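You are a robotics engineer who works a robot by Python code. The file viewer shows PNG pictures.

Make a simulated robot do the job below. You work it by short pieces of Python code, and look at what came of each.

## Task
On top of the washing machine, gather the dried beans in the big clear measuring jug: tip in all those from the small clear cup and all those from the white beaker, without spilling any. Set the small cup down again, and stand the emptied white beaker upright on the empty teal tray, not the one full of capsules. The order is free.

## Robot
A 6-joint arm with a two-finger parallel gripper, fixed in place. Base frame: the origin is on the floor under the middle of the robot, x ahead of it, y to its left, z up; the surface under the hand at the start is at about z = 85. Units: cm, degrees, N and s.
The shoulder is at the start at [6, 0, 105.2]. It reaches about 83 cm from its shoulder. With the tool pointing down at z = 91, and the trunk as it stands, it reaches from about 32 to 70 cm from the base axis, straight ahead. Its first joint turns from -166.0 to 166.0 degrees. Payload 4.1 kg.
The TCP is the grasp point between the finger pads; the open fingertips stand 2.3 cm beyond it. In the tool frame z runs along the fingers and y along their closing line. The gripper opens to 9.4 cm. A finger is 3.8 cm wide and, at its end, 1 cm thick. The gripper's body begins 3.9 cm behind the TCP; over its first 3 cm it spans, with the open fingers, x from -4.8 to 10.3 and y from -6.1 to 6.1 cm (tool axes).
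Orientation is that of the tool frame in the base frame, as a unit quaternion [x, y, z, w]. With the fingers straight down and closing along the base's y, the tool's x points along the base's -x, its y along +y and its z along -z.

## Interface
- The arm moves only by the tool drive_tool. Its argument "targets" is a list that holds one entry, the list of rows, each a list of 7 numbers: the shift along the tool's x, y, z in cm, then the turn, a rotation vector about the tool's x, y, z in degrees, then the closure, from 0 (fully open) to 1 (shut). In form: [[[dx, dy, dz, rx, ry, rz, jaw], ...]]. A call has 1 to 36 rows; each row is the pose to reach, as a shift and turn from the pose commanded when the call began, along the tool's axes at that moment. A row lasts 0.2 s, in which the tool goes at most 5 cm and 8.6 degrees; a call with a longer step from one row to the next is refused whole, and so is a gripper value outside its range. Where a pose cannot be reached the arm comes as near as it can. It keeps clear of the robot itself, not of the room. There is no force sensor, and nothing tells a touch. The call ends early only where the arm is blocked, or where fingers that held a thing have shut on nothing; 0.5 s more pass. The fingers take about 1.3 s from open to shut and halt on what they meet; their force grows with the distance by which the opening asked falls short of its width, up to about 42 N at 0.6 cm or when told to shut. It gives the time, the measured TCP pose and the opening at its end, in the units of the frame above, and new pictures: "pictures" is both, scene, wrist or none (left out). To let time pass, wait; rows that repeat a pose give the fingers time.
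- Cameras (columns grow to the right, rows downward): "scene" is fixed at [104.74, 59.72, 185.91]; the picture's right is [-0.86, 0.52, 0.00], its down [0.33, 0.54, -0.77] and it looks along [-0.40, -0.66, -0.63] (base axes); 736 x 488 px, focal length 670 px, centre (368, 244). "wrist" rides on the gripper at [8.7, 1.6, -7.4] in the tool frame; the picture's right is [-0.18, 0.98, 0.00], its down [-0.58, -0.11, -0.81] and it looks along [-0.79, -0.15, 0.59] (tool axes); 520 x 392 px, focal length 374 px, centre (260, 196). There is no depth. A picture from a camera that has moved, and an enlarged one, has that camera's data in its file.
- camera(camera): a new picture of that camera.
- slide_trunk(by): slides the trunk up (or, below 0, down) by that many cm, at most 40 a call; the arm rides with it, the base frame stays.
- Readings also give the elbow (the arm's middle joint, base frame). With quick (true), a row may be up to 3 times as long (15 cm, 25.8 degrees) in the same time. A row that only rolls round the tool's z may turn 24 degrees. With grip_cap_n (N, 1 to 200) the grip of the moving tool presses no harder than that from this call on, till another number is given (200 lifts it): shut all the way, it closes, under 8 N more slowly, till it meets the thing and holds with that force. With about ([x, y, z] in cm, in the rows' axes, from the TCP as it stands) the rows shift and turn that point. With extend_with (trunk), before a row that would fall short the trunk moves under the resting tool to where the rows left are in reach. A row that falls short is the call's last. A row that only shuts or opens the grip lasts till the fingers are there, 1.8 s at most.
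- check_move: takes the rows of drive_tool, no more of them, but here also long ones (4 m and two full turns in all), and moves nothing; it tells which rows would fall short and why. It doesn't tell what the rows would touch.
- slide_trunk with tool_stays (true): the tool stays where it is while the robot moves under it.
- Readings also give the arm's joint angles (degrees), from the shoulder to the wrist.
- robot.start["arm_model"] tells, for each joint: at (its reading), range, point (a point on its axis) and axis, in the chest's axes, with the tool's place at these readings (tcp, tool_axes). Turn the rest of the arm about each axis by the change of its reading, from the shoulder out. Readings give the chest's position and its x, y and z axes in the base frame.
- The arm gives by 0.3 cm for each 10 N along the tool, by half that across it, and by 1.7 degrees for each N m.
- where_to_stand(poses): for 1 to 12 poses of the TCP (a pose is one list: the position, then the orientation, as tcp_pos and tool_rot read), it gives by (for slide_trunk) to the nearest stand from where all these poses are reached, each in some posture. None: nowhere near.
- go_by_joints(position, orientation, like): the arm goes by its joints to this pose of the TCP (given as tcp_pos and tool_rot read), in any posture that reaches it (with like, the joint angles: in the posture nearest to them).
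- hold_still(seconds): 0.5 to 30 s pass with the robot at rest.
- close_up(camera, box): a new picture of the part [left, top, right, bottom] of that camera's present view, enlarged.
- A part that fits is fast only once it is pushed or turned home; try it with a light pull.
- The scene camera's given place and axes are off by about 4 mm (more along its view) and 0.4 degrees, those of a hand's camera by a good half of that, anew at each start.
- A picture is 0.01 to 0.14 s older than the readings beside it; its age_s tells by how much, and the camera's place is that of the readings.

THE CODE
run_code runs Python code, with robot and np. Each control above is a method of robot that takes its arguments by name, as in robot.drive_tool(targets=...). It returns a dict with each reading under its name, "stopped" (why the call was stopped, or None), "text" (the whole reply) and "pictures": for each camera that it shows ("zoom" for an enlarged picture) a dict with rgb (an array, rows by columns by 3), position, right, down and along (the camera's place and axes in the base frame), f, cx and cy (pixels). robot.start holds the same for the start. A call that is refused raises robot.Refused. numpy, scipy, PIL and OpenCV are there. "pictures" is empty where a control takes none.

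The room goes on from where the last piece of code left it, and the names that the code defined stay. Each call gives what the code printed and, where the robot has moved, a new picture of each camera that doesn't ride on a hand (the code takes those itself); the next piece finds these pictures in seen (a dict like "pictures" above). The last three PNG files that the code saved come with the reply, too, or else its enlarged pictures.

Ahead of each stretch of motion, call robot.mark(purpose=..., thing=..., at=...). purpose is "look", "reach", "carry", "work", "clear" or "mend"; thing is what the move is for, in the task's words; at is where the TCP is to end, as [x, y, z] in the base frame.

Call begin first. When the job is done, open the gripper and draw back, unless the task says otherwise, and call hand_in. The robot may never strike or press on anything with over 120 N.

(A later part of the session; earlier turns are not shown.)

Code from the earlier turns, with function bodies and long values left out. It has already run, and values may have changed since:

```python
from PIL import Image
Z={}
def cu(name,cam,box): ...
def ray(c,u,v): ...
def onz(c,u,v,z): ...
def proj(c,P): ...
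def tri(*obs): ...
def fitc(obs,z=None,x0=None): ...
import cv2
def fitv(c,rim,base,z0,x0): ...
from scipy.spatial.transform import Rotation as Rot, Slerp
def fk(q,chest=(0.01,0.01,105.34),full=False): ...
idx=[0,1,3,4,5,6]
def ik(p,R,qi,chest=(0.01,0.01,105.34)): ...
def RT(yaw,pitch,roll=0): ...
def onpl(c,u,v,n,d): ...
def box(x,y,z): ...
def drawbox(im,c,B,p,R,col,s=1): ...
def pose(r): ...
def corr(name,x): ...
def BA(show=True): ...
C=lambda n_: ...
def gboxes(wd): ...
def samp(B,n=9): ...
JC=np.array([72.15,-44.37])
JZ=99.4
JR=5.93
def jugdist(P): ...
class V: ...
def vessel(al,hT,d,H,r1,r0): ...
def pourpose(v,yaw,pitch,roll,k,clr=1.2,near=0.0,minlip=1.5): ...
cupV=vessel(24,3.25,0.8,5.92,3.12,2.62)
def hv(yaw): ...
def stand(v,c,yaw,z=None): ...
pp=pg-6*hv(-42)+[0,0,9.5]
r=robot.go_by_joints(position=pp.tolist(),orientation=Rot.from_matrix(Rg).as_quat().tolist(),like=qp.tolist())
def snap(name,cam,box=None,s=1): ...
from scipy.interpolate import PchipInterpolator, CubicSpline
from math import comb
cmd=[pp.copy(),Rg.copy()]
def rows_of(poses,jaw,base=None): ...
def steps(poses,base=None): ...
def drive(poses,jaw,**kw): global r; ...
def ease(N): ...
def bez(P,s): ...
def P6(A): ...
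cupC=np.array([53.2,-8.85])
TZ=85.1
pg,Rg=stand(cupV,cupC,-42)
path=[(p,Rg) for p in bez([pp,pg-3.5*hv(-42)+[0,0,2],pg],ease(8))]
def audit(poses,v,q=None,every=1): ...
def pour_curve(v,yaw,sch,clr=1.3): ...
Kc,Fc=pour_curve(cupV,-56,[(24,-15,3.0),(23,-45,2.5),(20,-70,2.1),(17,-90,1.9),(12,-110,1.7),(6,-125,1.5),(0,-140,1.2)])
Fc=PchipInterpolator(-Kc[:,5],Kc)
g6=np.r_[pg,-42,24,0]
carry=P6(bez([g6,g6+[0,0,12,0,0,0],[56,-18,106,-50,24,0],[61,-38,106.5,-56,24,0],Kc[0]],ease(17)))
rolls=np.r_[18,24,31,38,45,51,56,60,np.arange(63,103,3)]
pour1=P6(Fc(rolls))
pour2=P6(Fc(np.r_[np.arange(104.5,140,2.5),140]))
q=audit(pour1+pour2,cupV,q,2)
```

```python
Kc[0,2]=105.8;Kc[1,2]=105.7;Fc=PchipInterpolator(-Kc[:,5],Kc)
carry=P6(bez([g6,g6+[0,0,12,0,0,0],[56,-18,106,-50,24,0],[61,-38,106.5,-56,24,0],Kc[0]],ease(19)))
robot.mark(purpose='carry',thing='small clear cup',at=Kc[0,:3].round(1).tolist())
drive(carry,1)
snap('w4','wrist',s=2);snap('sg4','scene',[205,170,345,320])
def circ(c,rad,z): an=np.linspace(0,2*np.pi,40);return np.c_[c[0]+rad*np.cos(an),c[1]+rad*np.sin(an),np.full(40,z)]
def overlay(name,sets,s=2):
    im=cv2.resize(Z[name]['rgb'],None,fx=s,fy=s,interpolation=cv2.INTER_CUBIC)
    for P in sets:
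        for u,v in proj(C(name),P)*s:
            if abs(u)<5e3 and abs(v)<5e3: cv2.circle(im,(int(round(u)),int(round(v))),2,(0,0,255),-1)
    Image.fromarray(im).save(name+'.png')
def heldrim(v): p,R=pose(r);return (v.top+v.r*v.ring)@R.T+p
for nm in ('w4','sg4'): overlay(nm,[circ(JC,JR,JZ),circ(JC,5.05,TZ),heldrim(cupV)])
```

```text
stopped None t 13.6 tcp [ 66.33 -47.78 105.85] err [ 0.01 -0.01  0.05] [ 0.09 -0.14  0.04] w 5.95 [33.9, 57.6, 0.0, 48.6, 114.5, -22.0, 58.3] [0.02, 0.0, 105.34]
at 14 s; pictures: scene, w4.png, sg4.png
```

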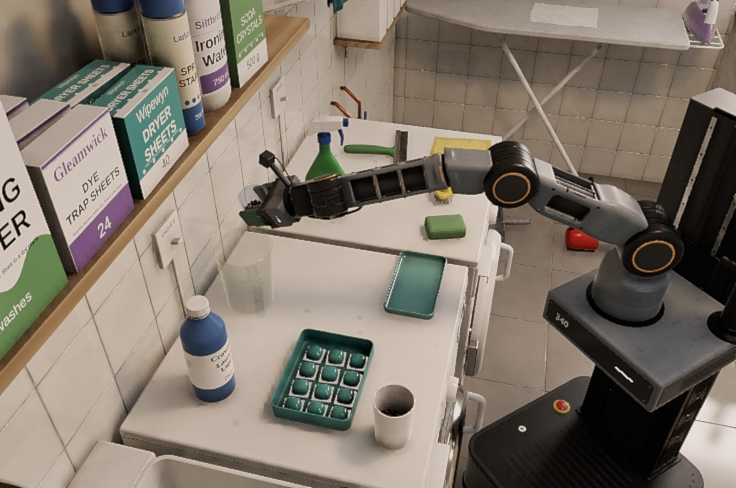

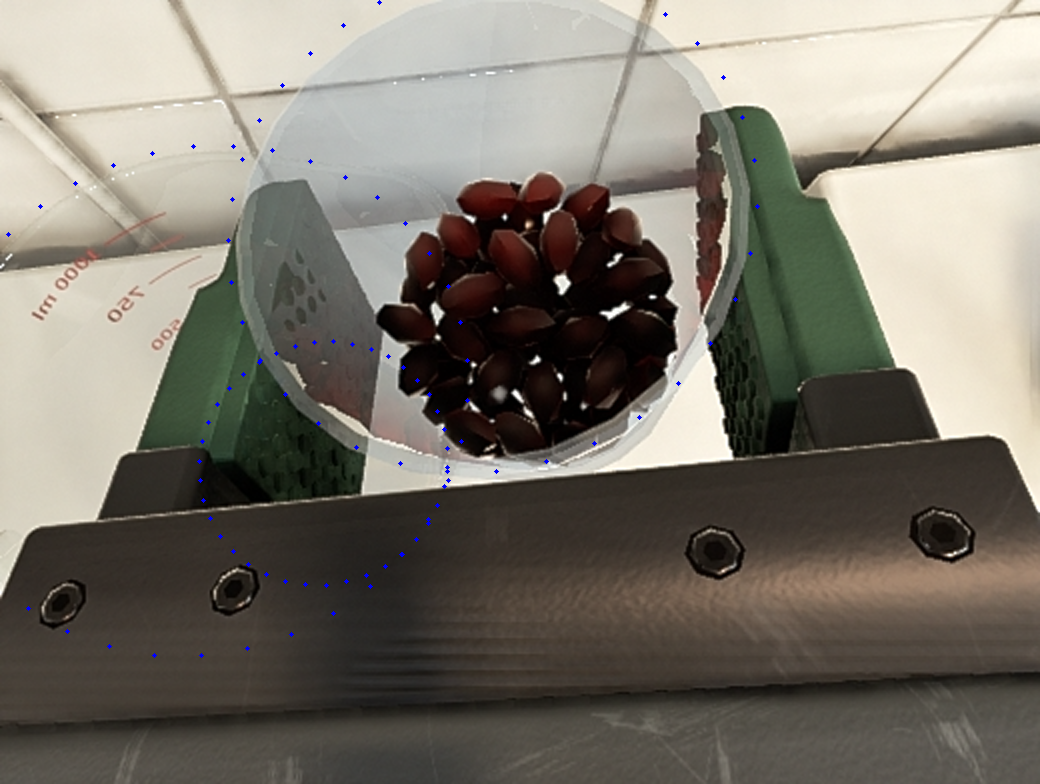

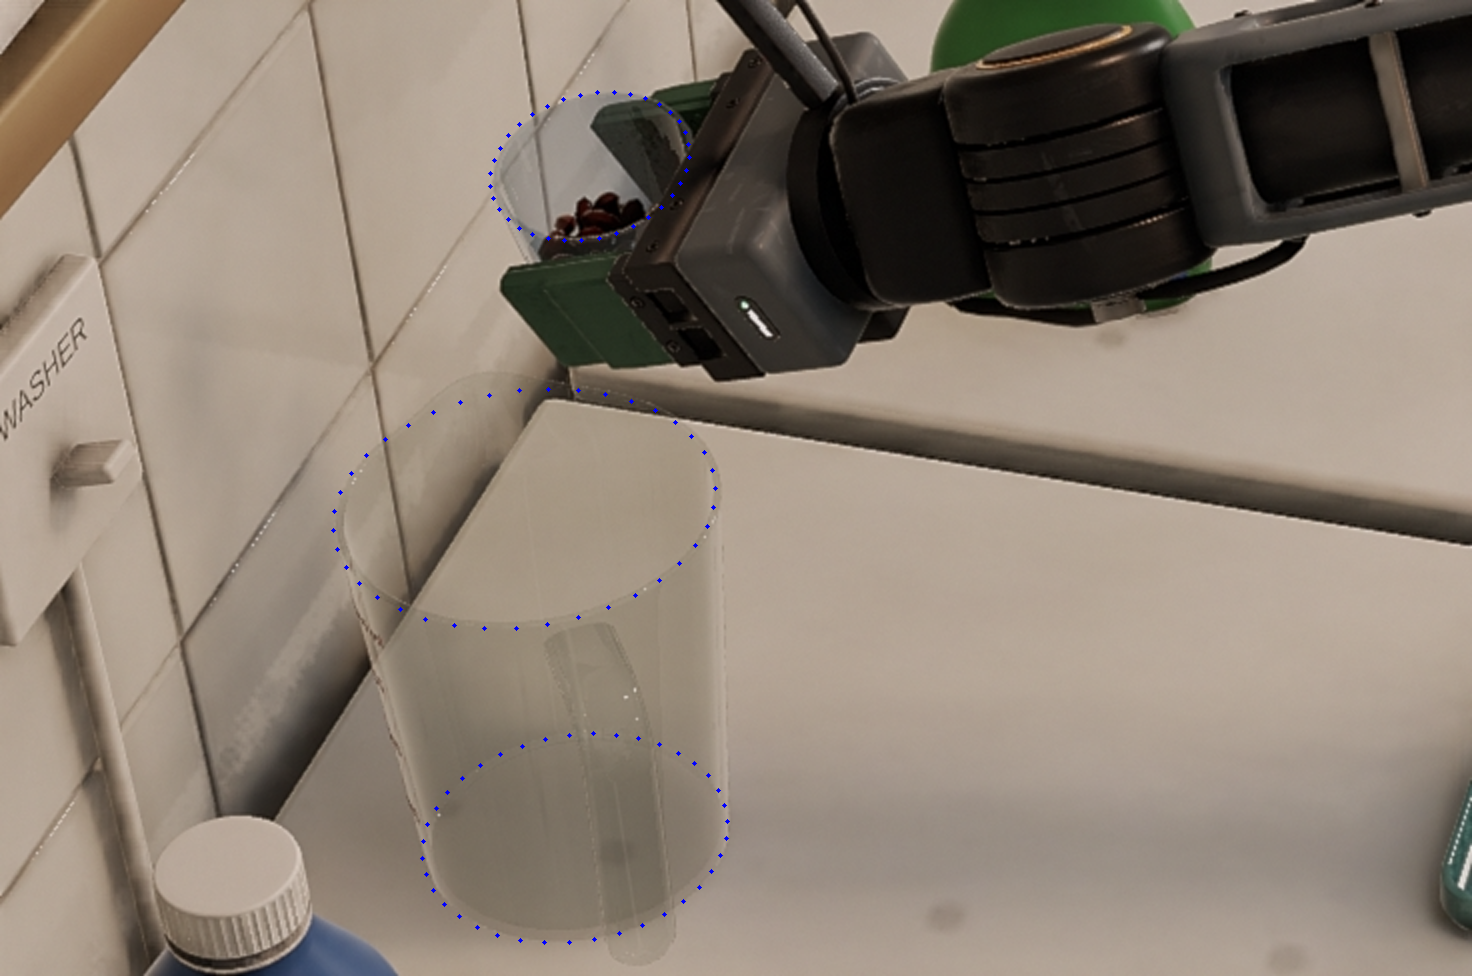

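```python
rolls=np.r_[18,24,31,38,45,52,58,63,67,np.linspace(70,128,26)]
pour1=P6(Fc(rolls));print(len(pour1),steps(pour1))
ck=robot.check_move(targets=[rows_of(pour1,1)])['text'];print(ck)
assert 'every row is in reach' in ck
robot.mark(purpose='work',thing='pour the beans from the small clear cup into the measuring jug',at=pour1[-1][0].round(1).tolist())
drive(pour1,1)
snap('w5','wrist',s=2);snap('sg5','scene',[195,170,345,330],s=2);
```

```text
35 (np.float64(0.33), np.float64(7.02))
every row is in reach
stopped None t 21.3 tcp [ 70.7  -45.77 106.58] err [0.   0.06 0.08] [ 0.2   0.12 -0.08] w 5.92 [29.6, 65.4, 0.0, 42.3, 66.7, -28.9, -9.5] [0.02, 0.01, 105.34]
at 22 s; pictures: scene, w5.png, sg5.png
```

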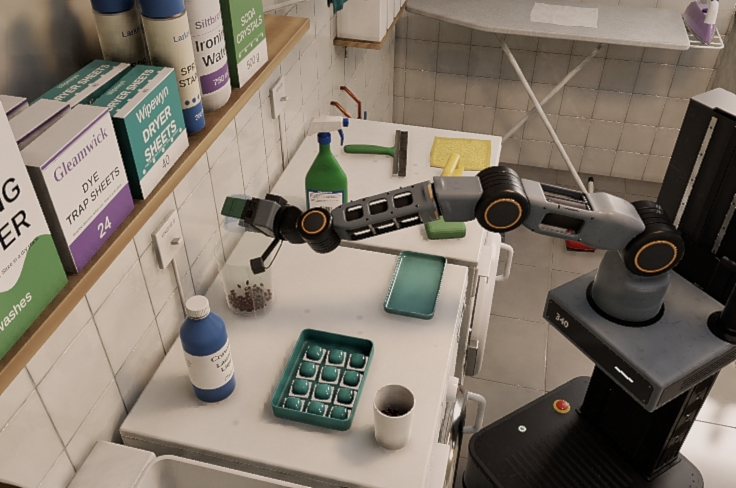

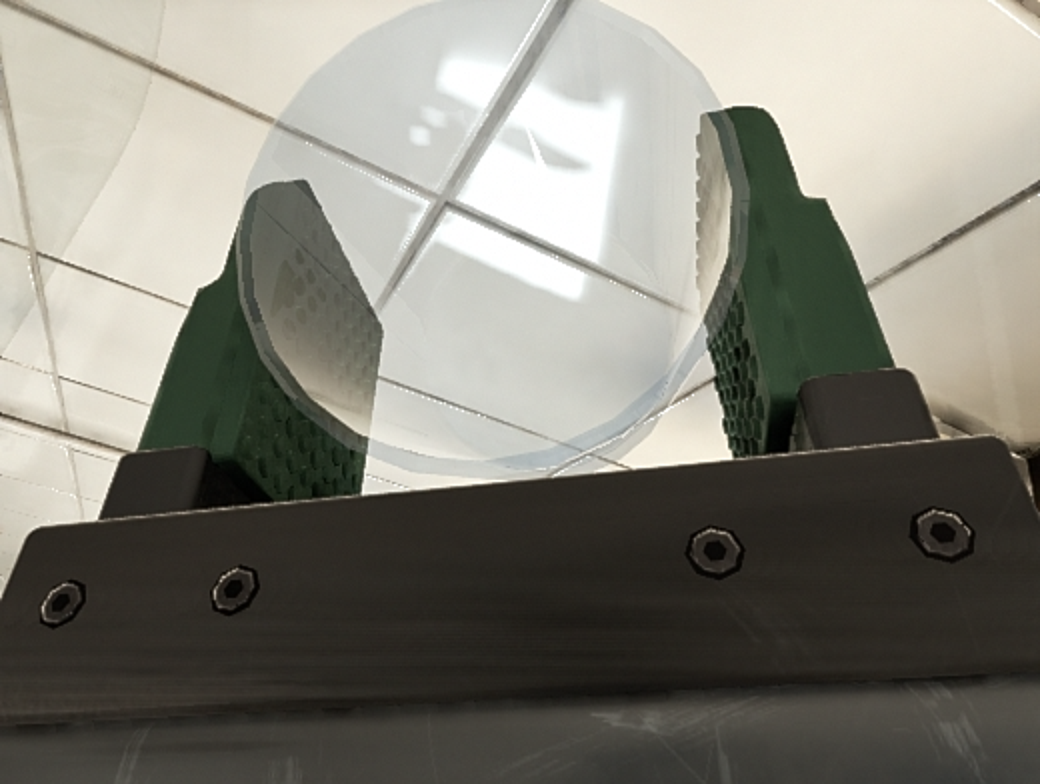

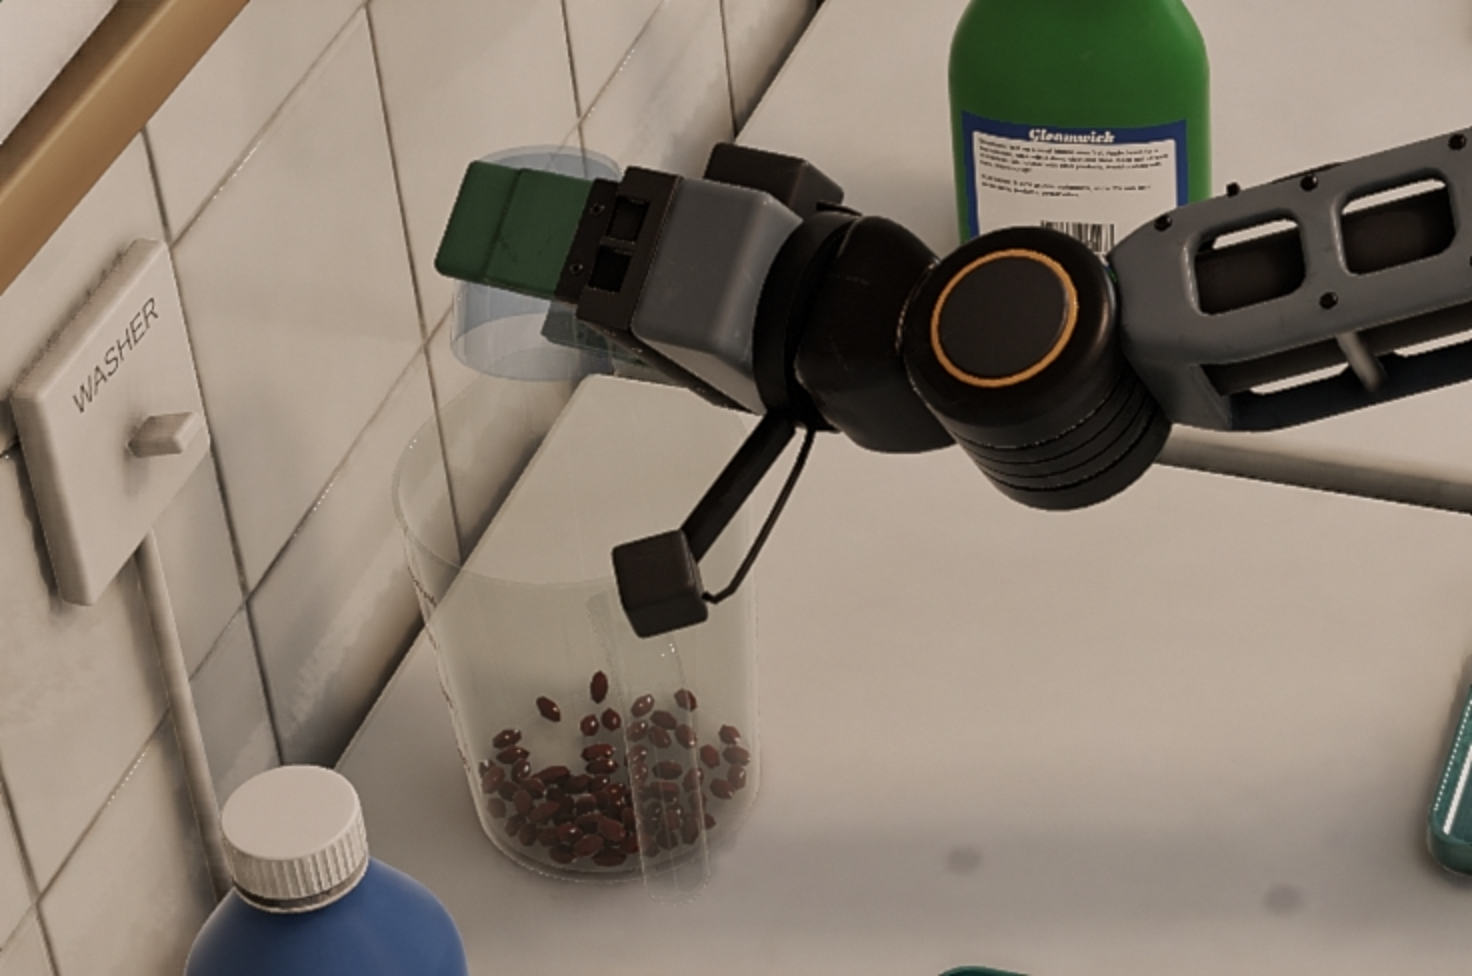

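```python
def trap(N,ramp=3,tot=None):
    w=np.minimum(np.minimum(np.arange(1,N+1),np.arange(N,0,-1))/(ramp+1),1);s=np.cumsum(w)/w.sum()
    return np.r_[s,np.ones((tot or N)-N)]
e6=Fc(128);N=27
A=np.zeros((N,6))
A[:,:4]=bez([e6[:4],e6[:4]+[-4,1,5,0],[58,-36,109,-56],[54,-14,105,-48],g6[:4]+[0,0,11,0],g6[:4]],ease(N))
s=trap(20,3,N);A[:,4]=e6[4]+(24-e6[4])*s;A[:,5]=e6[5]*(1-s)
back=P6(A);print(steps(back));audit(back,cupV)
ck=robot.check_move(targets=[rows_of(back,1)])['text'];print(ck)
```

```text
(np.float64(3.68), np.float64(7.61))
0 [ 70.6 -45.8 106.6] tilt 120 [ 30.  65.  43.  66. -29.  -7.] dq 2 e 0.00 jug 2.0 low 100.9
1 [ 70.4 -45.7 106.9] tilt 117 [ 30.  64.  44.  67. -29.  -4.] dq 3 e 0.00 jug 2.4 low 101.6
2 [ 70.  -45.6 107.3] tilt 111 [ 30.  62.  47.  68. -28.   1.] dq 5 e 0.00 jug 3.0 low 102.1
3 [ 69.4 -45.2 107.7] tilt 104 [ 30.  60.  50.  68. -28.   9.] dq 7 e 0.00 jug 3.8 low 102.8
4 [ 68.6 -44.7 108.2] tilt 97 [ 30.  57.  54.  68. -28.  17.] dq 8 e 0.00 jug 4.5 low 103.4
5 [ 67.6 -43.9 108.6] tilt 90 [ 30.  53.  60.  67. -28.  26.] dq 9 e 0.00 jug 4.8 low 103.9
6 [ 66.4 -42.7 108.8] tilt 82 [ 29.  49.  66.  66. -29.  36.] dq 10 e 0.00 jug 4.8 low 104.2
7 [ 65.2 -41.1 108.9] tilt 75 [ 29.  45.  73.  64. -29.  46.] dq 10 e 0.00 jug 4.9 low 104.1
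8 [ 63.7 -39.  108.9] tilt 68 [ 28.  40.  80.  62. -30.  57.] dq 11 e 0.00 jug 5.4 low 103.8
9 [ 62.3 -36.6 108.6] tilt 61 [ 26.  36.  87.  61. -32.  67.] dq 11 e 0.00 jug 6.9 low 103.5
10 [ 60.8 -33.7 108. ] tilt 53 [ 24.  32.  94.  59. -33.  78.] dq 10 e 0.00 jug 8.5 low 103.0
11 [ 59.4 -30.6 107.3] tilt 46 [ 22.  29. 101.  59. -35.  88.] dq 10 e 0.00 jug 10.6 low 102.4
12 [ 58.1 -27.3 106.4] tilt 39 [ 19.  25. 107.  58. -37.  97.] dq 10 e 0.00 jug 13.2 low 101.7
13 [ 56.9 -24.  105.3] tilt 32 [ 15.  23. 113.  59. -39. 107.] dq 10 e 0.00 jug 15.7 low 100.9
14 [ 55.9 -20.8 104.1] tilt 25 [ 12.  22. 117.  59. -41. 116.] dq 9 e 0.00 jug 18.0 low 99.9
15 [ 55.  -17.9 102.7] tilt 18 [  9.  21. 121.  60. -43. 126.] dq 9 e 0.00 jug 20.4 low 98.8
16 [ 54.3 -15.3 101.2] tilt 11 [  5.  21. 123.  60. -44. 136.] dq 10 e 0.00 jug 22.7 low 97.5
17 [ 53.8 -13.2  99.6] tilt 5 [  3.  22. 125.  60. -46. 144.] dq 8 e 0.00 jug 24.5 low 96.1
18 [ 53.3 -11.5  97.9] tilt 2 [  0.  24. 127.  60. -47. 150.] dq 7 e 0.00 jug 25.9 low 94.6
19 [ 53.1 -10.2  96.2] tilt 0 [ -1.  26. 127.  58. -49. 155.] dq 5 e 0.00 jug 27.0 low 92.9
20 [52.9 -9.4 94.5] tilt 0 [ -3.  29. 128.  57. -51. 158.] dq 3 e 0.00 jug 27.8 low 91.3
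21 [52.7 -8.8 92.9] tilt 0 [ -3.  31. 128.  56. -52. 161.] dq 3 e 0.00 jug 28.3 low 89.7
22 [52.7 -8.5 91.4] tilt 0 [ -4.  34. 127.  55. -54. 163.] dq 3 e 0.00 jug 28.6 low 88.2
23 [52.6 -8.4 90.2] tilt 0 [ -4.  36. 127.  54. -55. 165.] dq 2 e 0.00 jug 28.7 low 86.9
24 [52.6 -8.3 89.2] tilt 0 [ -4.  38. 126.  53. -56. 166.] dq 2 e 0.00 jug 28.8 low 85.9
25 [52.6 -8.3 88.6] tilt 0 [ -4.  39. 126.  52. -56. 167.] dq 1 e 0.00 jug 28.8 low 85.3
26 [52.6 -8.3 88.4] tilt 0 [ -4.  39. 126.  52. -56. 167.] dq 0 e 0.00 jug 28.8 low 85.1
every row is in reach
at 22 s; pictures: scene
```

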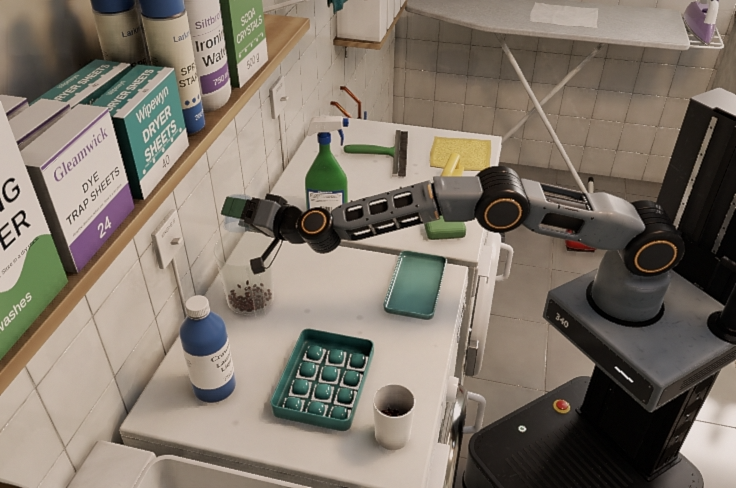

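```python
robot.mark(purpose='carry',thing='small clear cup',at=pg.round(1).tolist())
drive(back,1)
snap('w6','wrist',s=2);snap('sg6','scene',[380,310,500,420]);
```

```text
stopped None t 27.1 tcp [52.67 -8.22 88.35] err [0.06 0.09 0.  ] [-0.12 -0.07 -0.26] w 5.94 [-4.3, 39.2, 0.0, 125.8, 53.0, -56.3, 166.8] [0.01, 0.02, 105.34]
at 27 s; pictures: scene, w6.png, sg6.png
```

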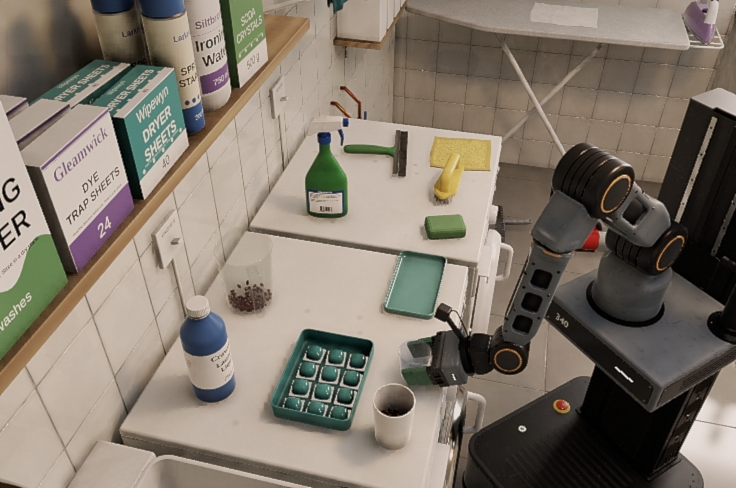

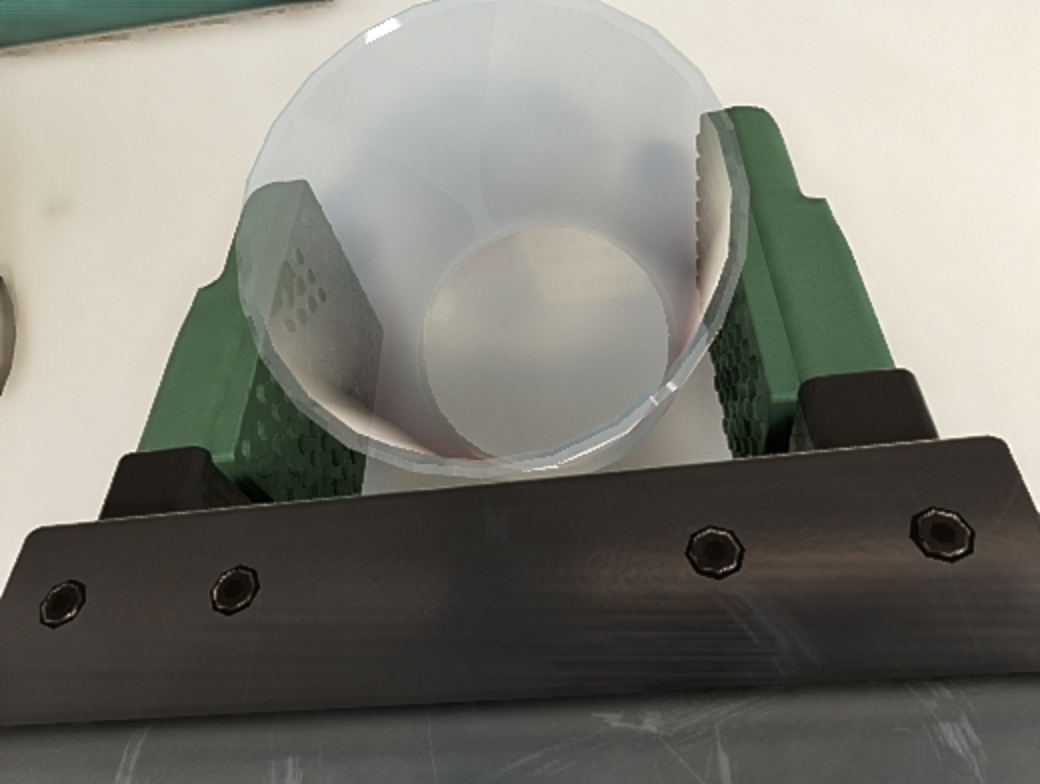

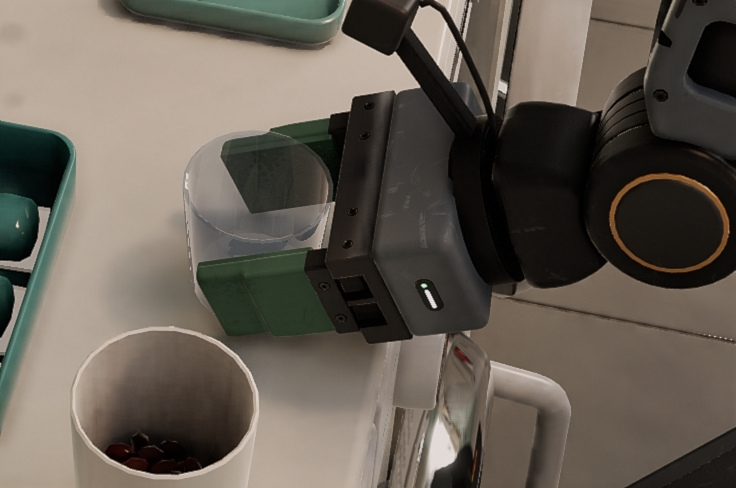

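```python
bkV=vessel(15,6.0,0.95,9.8,3.57,3.05);bkC=np.array([64.45,1.13])
pb,Rb=stand(bkV,bkC,-32);b6=np.r_[pb,-32,15,0]
pre=np.r_[pb-5.5*hv(-32)+[0,0,2.5],-32,15,0]
A=bez([g6,np.r_[pg-13*hv(-42)+[0,0,5],-42,22,0],np.r_[pb-13*hv(-32)+[0,0,3.5],-32,15,0],pre],ease(14))
path=P6(A);Gopen=np.concatenate([samp(B) for B in gboxes(9.4)])
def cyl(P,c,rad,top): return np.hypot(np.maximum(np.hypot(*(P[:,:2]-c).T)-rad,0),np.maximum(P[:,2]-top,0)).min()
cl=[(cyl(Gopen@R.T+p,cupC,3.15,91).round(1),cyl(Gopen@R.T+p,bkC,3.57,94.9).round(1)) for p,R in path];print(np.array(cl).T,steps(path))
audit(path,cupV,every=3)
ck=robot.check_move(targets=[rows_of(path,0)])['text'];print(ck)
assert 'every row is in reach' in ck and np.min(cl)>1.0
robot.mark(purpose='clear',thing='small clear cup',at=path[4][0].round(1).tolist())
drive([tuple(cmd)],0)
assert r['gripper_width']>9
robot.mark(purpose='reach',thing='white beaker',at=pb.round(1).tolist())
drive(path,0)
snap('w7','wrist');snap('sg7','scene',[350,325,500,470])
for nm in ('w7','sg7'): overlay(nm,[circ(bkC,3.57,94.85),circ(bkC,3.05,TZ)])
```

```text
[[1.3 1.4 1.5 2.2 3.3 4.3 4.8 5.1 5.3 5.4 5.5 5.4 5.4 5.4]
 [5.5 5.5 5.7 6.1 6.4 6.6 6.5 6.2 5.5 4.7 3.9 3.2 2.6 2.4]] (np.float64(2.4), np.float64(2.04))
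0 [52.2 -7.9 88.6] tilt 0 [ -5.  39. 127.  53. -57. 167.] dq 1 e 0.00 jug 29.4 low 85.3
3 [49.  -3.3 90.9] tilt 2 [-14.  33. 133.  60. -60. 167.] dq 4 e 0.00 jug 35.1 low 87.6
6 [49.8  2.9 93.2] tilt 5 [-23.  32. 131.  67. -63. 163.] dq 2 e 0.00 jug 39.5 low 89.8
9 [55.   5.6 93.9] tilt 8 [-23.  36. 121.  64. -63. 159.] dq 3 e 0.00 jug 39.0 low 90.4
12 [58.7  4.7 93.6] tilt 9 [-20.  40. 115.  61. -61. 157.] dq 1 e 0.00 jug 36.7 low 90.1
13 [59.   4.5 93.6] tilt 9 [-19.  40. 114.  60. -60. 157.] dq 0 e 0.00 jug 36.4 low 90.1
every row is in reach
stopped None t 28.1 tcp [52.66 -8.23 88.34] err [ 0.05  0.08 -0.01] [-0.18  0.02  0.1 ] w 9.34 [-4.1, 39.1, 0.0, 126.0, 52.1, -56.3, 167.1] [0.01, 0.01, 105.34]
stopped None t 31.3 tcp [59.15  4.55 93.72] err [0.17 0.   0.12] [-0.18  0.02 -0.19] w 9.34 [-19.5, 39.8, 0.0, 114.0, 60.8, -60.3, 156.4] [0.01, 0.02, 105.34]
at 31 s; pictures: scene, w7.png, sg7.png
```

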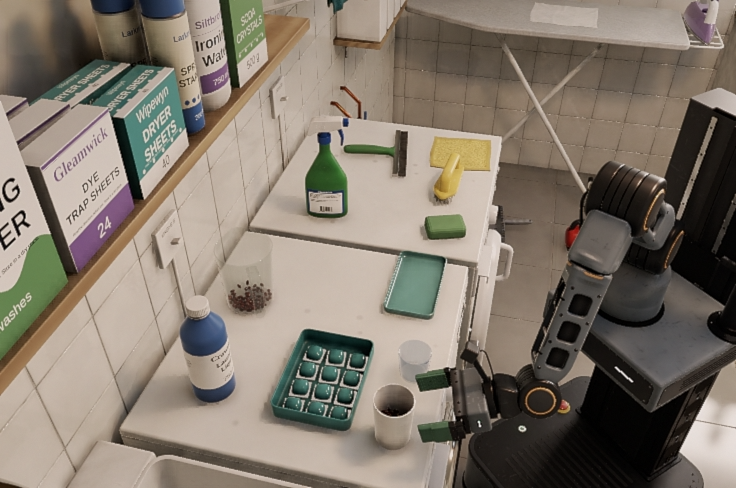

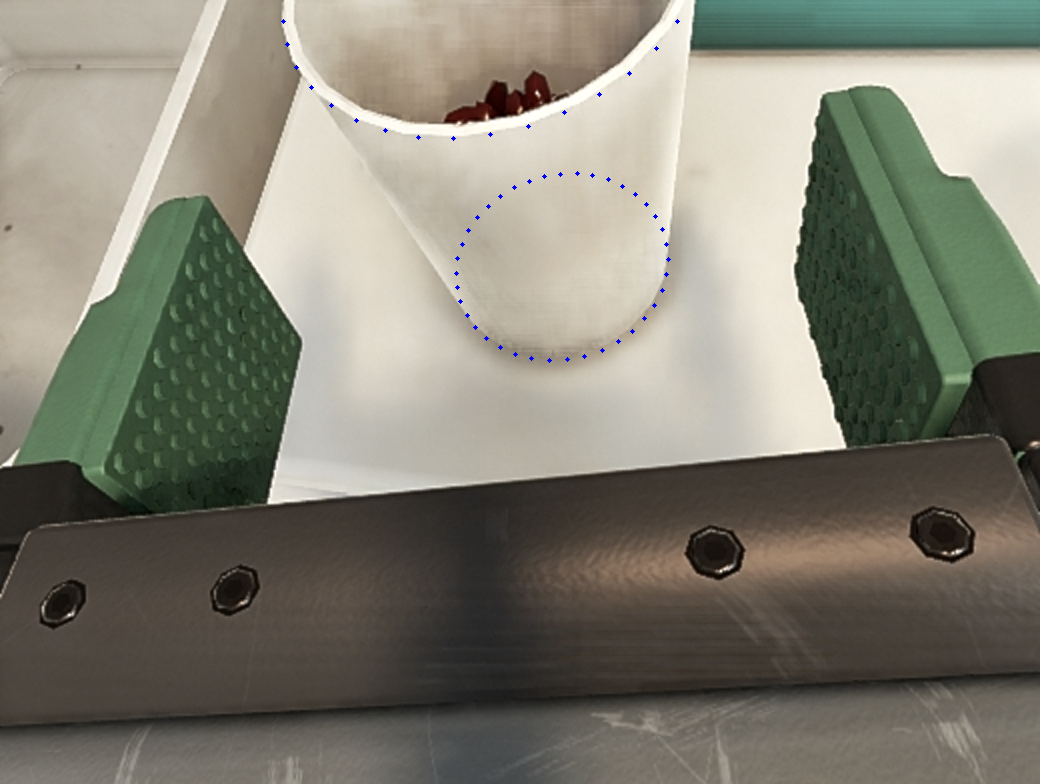

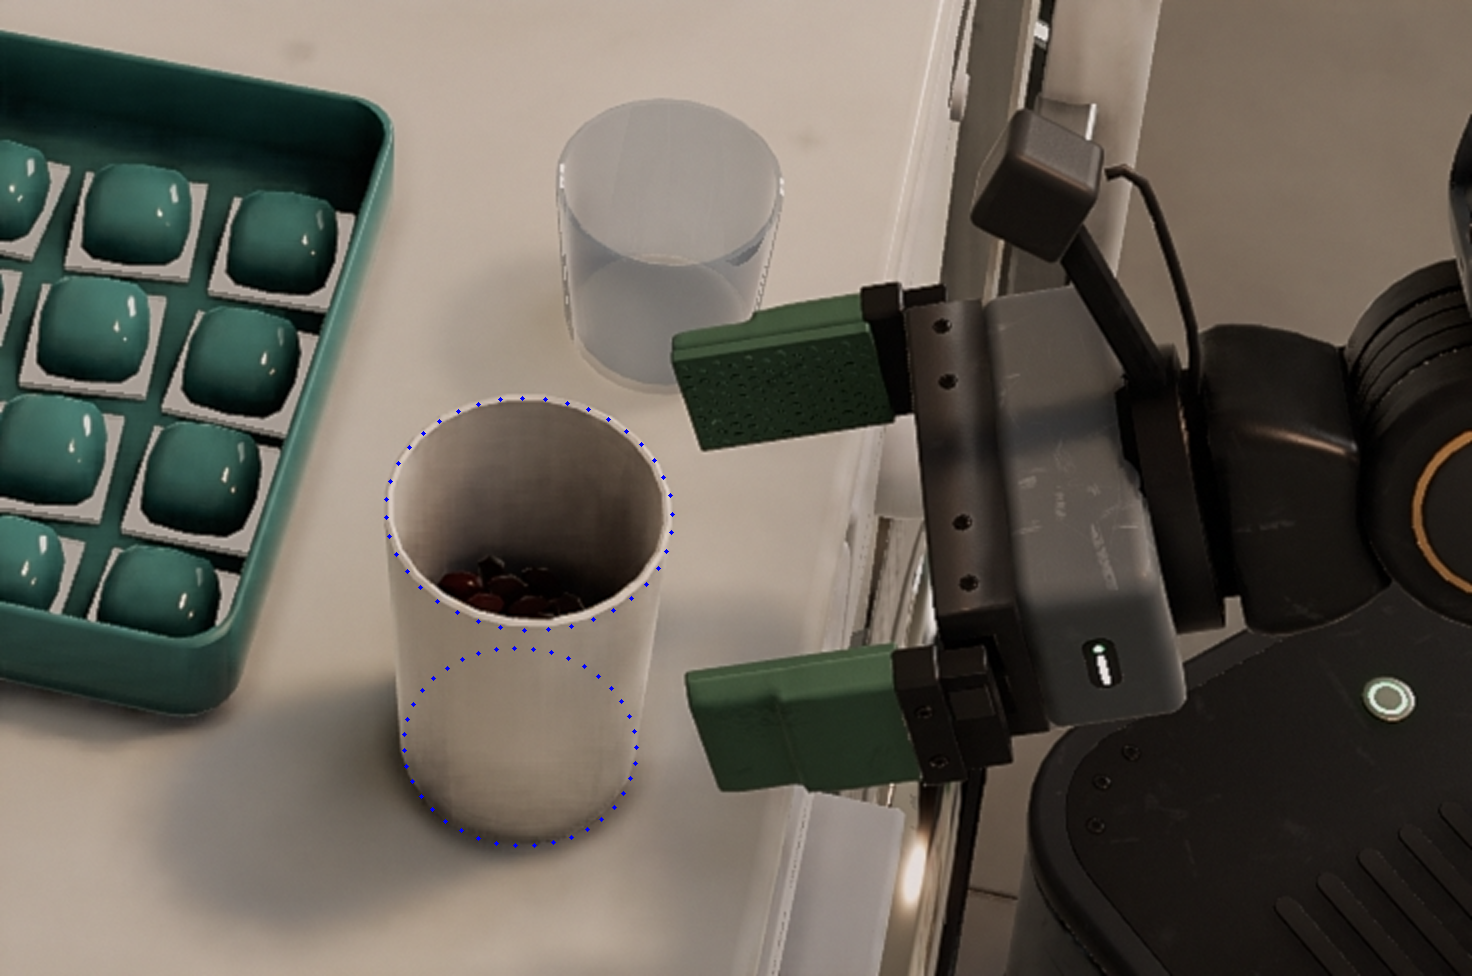

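```python
path=P6(bez([pre,np.r_[pb-2.2*hv(-32)+[0,0,.6],-32,15,0],b6],ease(6)))
drive(path,0)
drive([tuple(cmd)],1,grip_cap_n=20)
snap('w8','wrist');snap('sg8','scene',[350,325,500,470])
for nm in ('w8','sg8'): overlay(nm,[heldrim(bkV)])
Kb,Fb=pour_curve(bkV,-56,[(15,-20,3.6),(15,-45,3.0),(15,-70,2.6),(14,-90,2.4),(12,-110,2.2),(9,-125,1.9),(5,-140,1.4)],clr=1.4)
print(Kb.round(1))
```

```text
stopped None t 32.8 tcp [63.76  1.65 91.18] err [0.12 0.02 0.08] [-0.2   0.03 -0.35] w 9.34 [-13.9, 47.3, 0.0, 104.4, 56.0, -57.0, 155.9] [0.02, 0.02, 105.34]
stopped None t 35.2 tcp [63.73  1.64 91.16] err [0.09 0.01 0.06] [-0.18  0.02 -0.19] w 6.63 [-13.9, 47.4, 0.0, 104.5, 55.9, -57.1, 156.0] [0.01, 0.02, 105.34]
[[  64.9  -48.5  106.2  -56.    15.   -20. ]
 [  65.2  -49.   105.9  -56.    15.   -45. ]
 [  66.1  -49.   105.7  -56.    15.   -70. ]
 [  67.2  -48.6  105.9  -56.    14.   -90. ]
 [  68.6  -47.7  105.9  -56.    12.  -110. ]
 [  69.7  -46.6  106.4  -56.     9.  -125. ]
 [  70.8  -45.   108.   -56.     5.  -140. ]]
at 35 s; pictures: scene, w8.png, sg8.png
```

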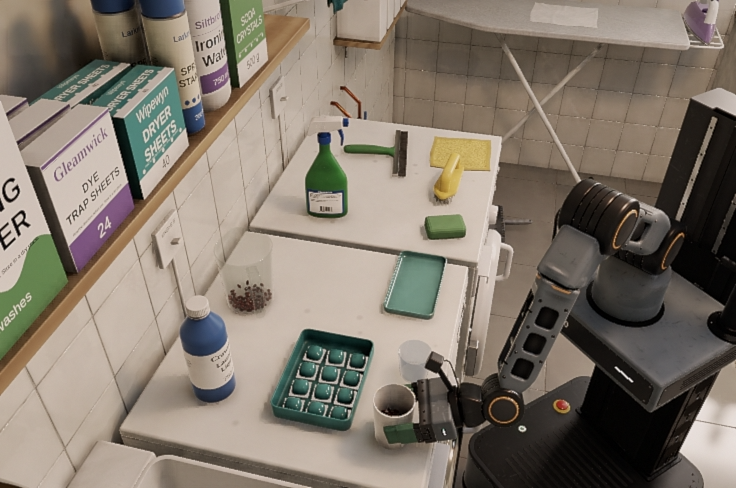

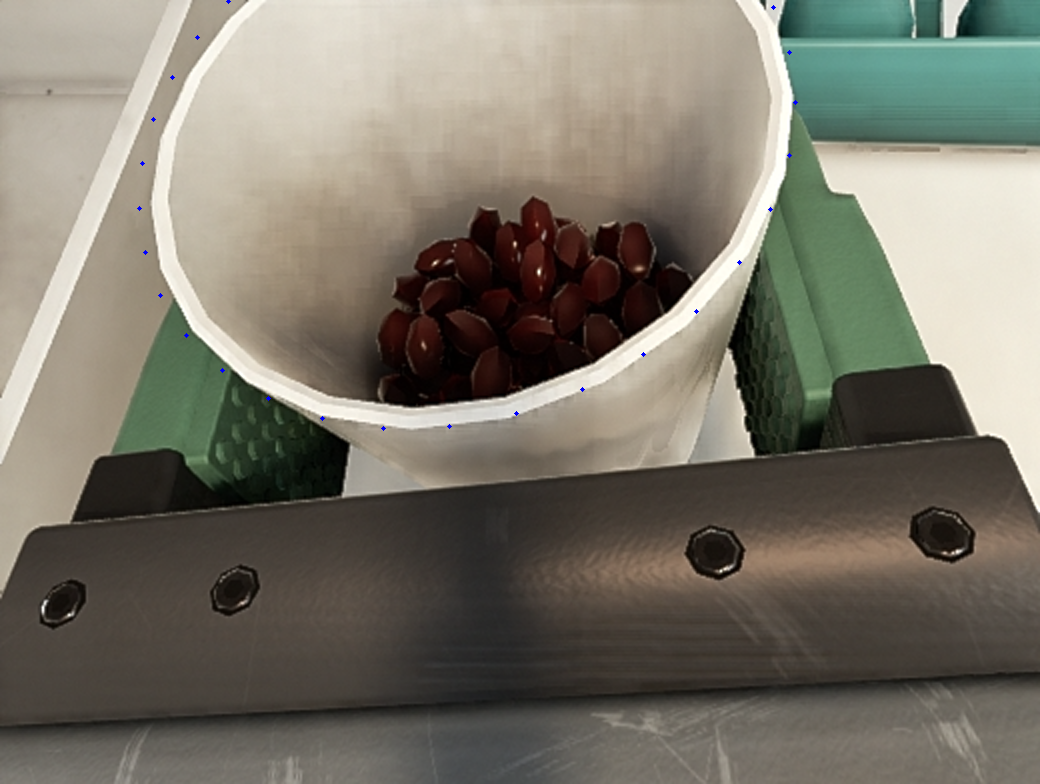

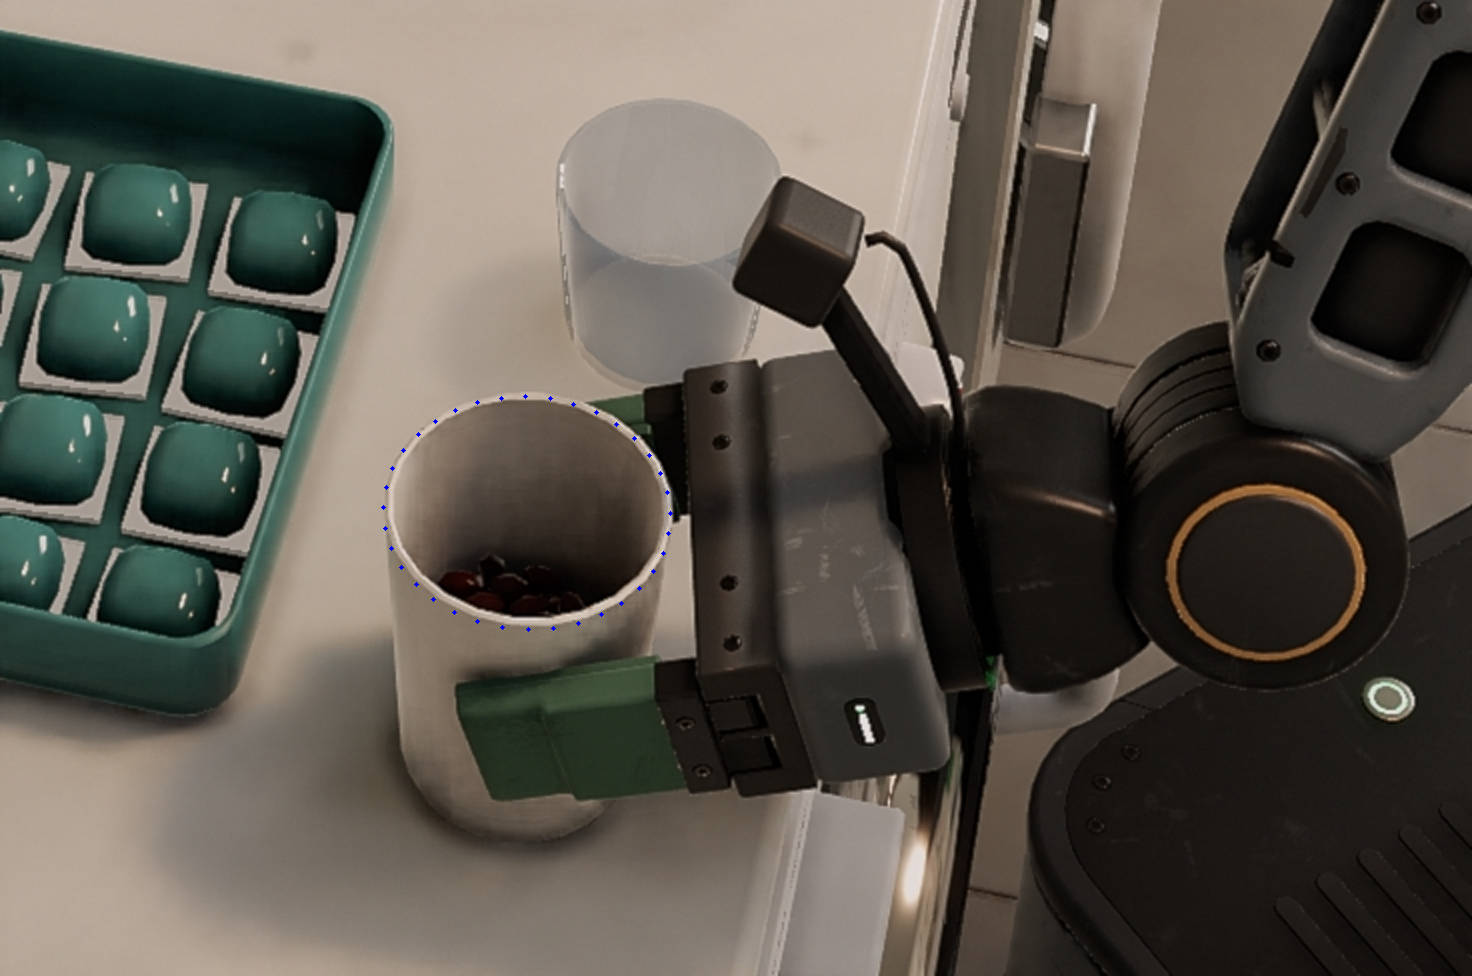

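```python
Kb[:3,2]=[107.6,106.6,106.0];Fb=PchipInterpolator(-Kb[:,5],Kb)
carry=P6(bez([b6,b6+[0,0,13,0,0,0],[62,-12,108,-45,15,0],[60,-37,109,-56,15,0],Kb[0]],ease(22)))
print(steps(carry));q=audit(carry,bkV,every=2)
cl=min(min(cyl(bkV.pts@R.T+p,cupC,3.15,91),jugdist(bkV.pts@R.T+p).min()) for p,R in carry);print('clear',cl)
rolls=np.r_[23,29,36,43,50,57,63,68,72,np.linspace(75,127,27)]
pour1=P6(Fb(rolls));audit(pour1,bkV,q,3)
ck=robot.check_move(targets=[rows_of(carry,1)])['text'];print(ck)
assert 'every row is in reach' in ck and cl>2
robot.mark(purpose='carry',thing='white beaker',at=Kb[0,:3].round(1).tolist())
drive(carry,1)
snap('w9','wrist');snap('sg9','scene',[205,160,345,320])
for nm in ('w9','sg9'): overlay(nm,[circ(JC,JR,JZ),circ(JC,5.05,TZ),heldrim(bkV)])
```

```text
(np.float64(4.64), np.float64(2.42))
0 [63.6  1.6 91.4] tilt 0 [-14.  47. 105.  56. -57. 156.] dq 0 e 0.00 jug 31.9 low 85.4
2 [63.6  1.4 93.6] tilt 0 [-14.  44. 106.  57. -56. 154.] dq 2 e 0.00 jug 31.7 low 87.6
4 [63.5  0.2 97. ] tilt 0 [-13.  39. 107.  59. -54. 150.] dq 3 e 0.00 jug 30.6 low 91.0
6 [ 63.2  -2.9 100.7] tilt 0 [ -9.  33. 108.  61. -51. 146.] dq 3 e 0.00 jug 28.1 low 94.7
8 [ 62.7  -8.4 103.9] tilt 0 [ -3.  29. 109.  62. -48. 142.] dq 3 e 0.00 jug 23.7 low 97.9
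10 [ 62.2 -16.3 106.2] tilt 1 [  6.  27. 107.  61. -44. 138.] dq 5 e 0.00 jug 16.8 low 100.1
12 [ 62.  -25.4 107.5] tilt 3 [ 16.  29. 101.  59. -38. 134.] dq 5 e 0.00 jug 10.1 low 101.4
14 [ 62.2 -34.2 108.1] tilt 6 [ 24.  34.  91.  59. -33. 127.] dq 6 e 0.00 jug 5.1 low 101.8
16 [ 63.  -41.3 108.1] tilt 11 [ 30.  42.  78.  63. -27. 116.] dq 6 e 0.00 jug 2.4 low 101.6
18 [ 64.  -46.  107.8] tilt 16 [ 33.  49.  66.  70. -23. 102.] dq 7 e 0.00 jug 1.9 low 101.2
20 [ 64.8 -48.3 107.6] tilt 19 [ 35.  53.  58.  76. -21.  91.] dq 5 e 0.00 jug 2.0 low 101.0
21 [ 64.9 -48.5 107.6] tilt 19 [ 35.  54.  57.  77. -21.  89.] dq 2 e 0.00 jug 2.1 low 100.9
clear 1.933402542822974
0 [ 65.  -48.6 107.5] tilt 22 [ 35.  54.  57.  77. -21.  86.] dq 3 e 0.00 jug 2.2 low 100.7
3 [ 65.2 -49.  106.7] tilt 41 [ 35.  56.  55.  77. -21.  67.] dq 7 e 0.00 jug 2.3 low 100.1
6 [ 65.8 -49.  106.1] tilt 61 [ 35.  58.  53.  78. -21.  45.] dq 7 e 0.00 jug 1.8 low 100.4
9 [ 66.3 -48.9 106. ] tilt 72 [ 34.  59.  51.  81. -21.  31.] dq 3 e 0.00 jug 1.7 low 100.6
12 [ 66.7 -48.8 106. ] tilt 78 [ 34.  59.  50.  81. -21.  25.] dq 2 e 0.00 jug 1.6 low 100.6
15 [ 67.  -48.7 106. ] tilt 84 [ 34.  60.  49.  81. -22.  19.] dq 2 e 0.00 jug 1.5 low 100.8
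18 [ 67.4 -48.5 105.9] tilt 89 [ 33.  61.  48.  81. -22.  13.] dq 2 e 0.00 jug 1.4 low 100.8
21 [ 67.8 -48.3 105.9] tilt 95 [ 33.  61.  47.  80. -23.   7.] dq 2 e 0.00 jug 1.4 low 100.6
24 [ 68.2 -48.  105.9] tilt 101 [ 33.  62.  46.  80. -23.   2.] dq 2 e 0.00 jug 1.4 low 100.6
27 [ 68.6 -47.7 105.9] tilt 107 [ 32.  63.  45.  79. -24.  -3.] dq 2 e 0.00 jug 1.4 low 100.5
30 [ 69.1 -47.2 106.1] tilt 112 [ 32.  63.  45.  77. -25.  -7.] dq 1 e 0.00 jug 1.7 low 100.7
33 [ 69.5 -46.8 106.3] tilt 118 [ 31.  63.  44.  74. -26. -11.] dq 1 e 0.00 jug 2.1 low 101.0
35 [ 69.8 -46.4 106.5] tilt 122 [ 31.  64.  44.  73. -26. -14.] dq 1 e 0.00 jug 2.3 low 101.2
every row is in reach
Traceback (most recent call last):
  File "code21", line 8, in <module>
    assert 'every row is in reach' in ck and cl>2
           ^^^^^^^^^^^^^^^^^^^^^^^^^^^^^^^^^^^^^^
AssertionError
at 35 s; pictures: scene
```

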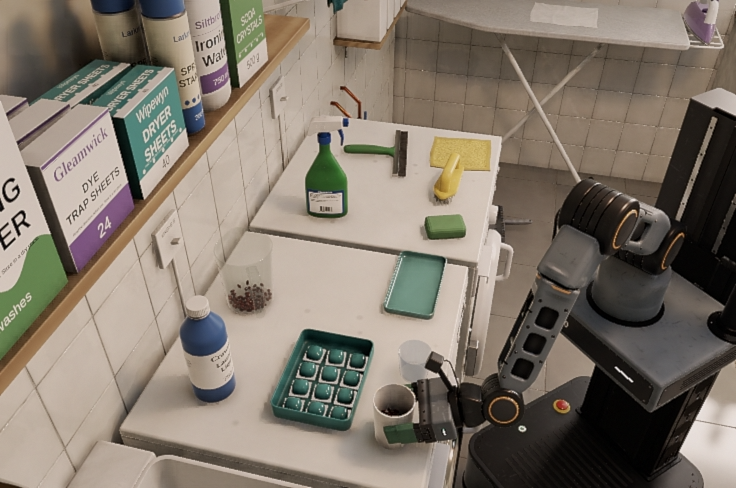

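```python
Kb[0,2]=108.1;Fb=PchipInterpolator(-Kb[:,5],Kb)
carry=P6(bez([b6,b6+[0,0,13,0,0,0],[62,-12,108.5,-45,15,0],[59.5,-37,109.5,-56,15,0],Kb[0]],ease(22)))
cl=min(jugdist(bkV.pts@R.T+p).min() for p,R in carry);print('clear',cl,steps(carry));assert cl>2
robot.mark(purpose='carry',thing='white beaker',at=Kb[0,:3].round(1).tolist())
drive(carry,1)
snap('w9','wrist');snap('sg9','scene',[205,160,345,320])
for nm in ('w9','sg9'): overlay(nm,[circ(JC,JR,JZ),circ(JC,5.05,TZ),heldrim(bkV)])
```

```text
clear 2.3956819078539158 (np.float64(4.64), np.float64(2.42))
stopped None t 40.0 tcp [ 64.99 -48.64 108.11] err [ 0.04 -0.1   0.01] [ 0.2  -0.34  0.16] w 6.63 [34.9, 53.7, 0.0, 56.3, 79.3, -20.5, 87.3] [0.03, -0.01, 105.34]
at 40 s; pictures: scene, w9.png, sg9.png
```

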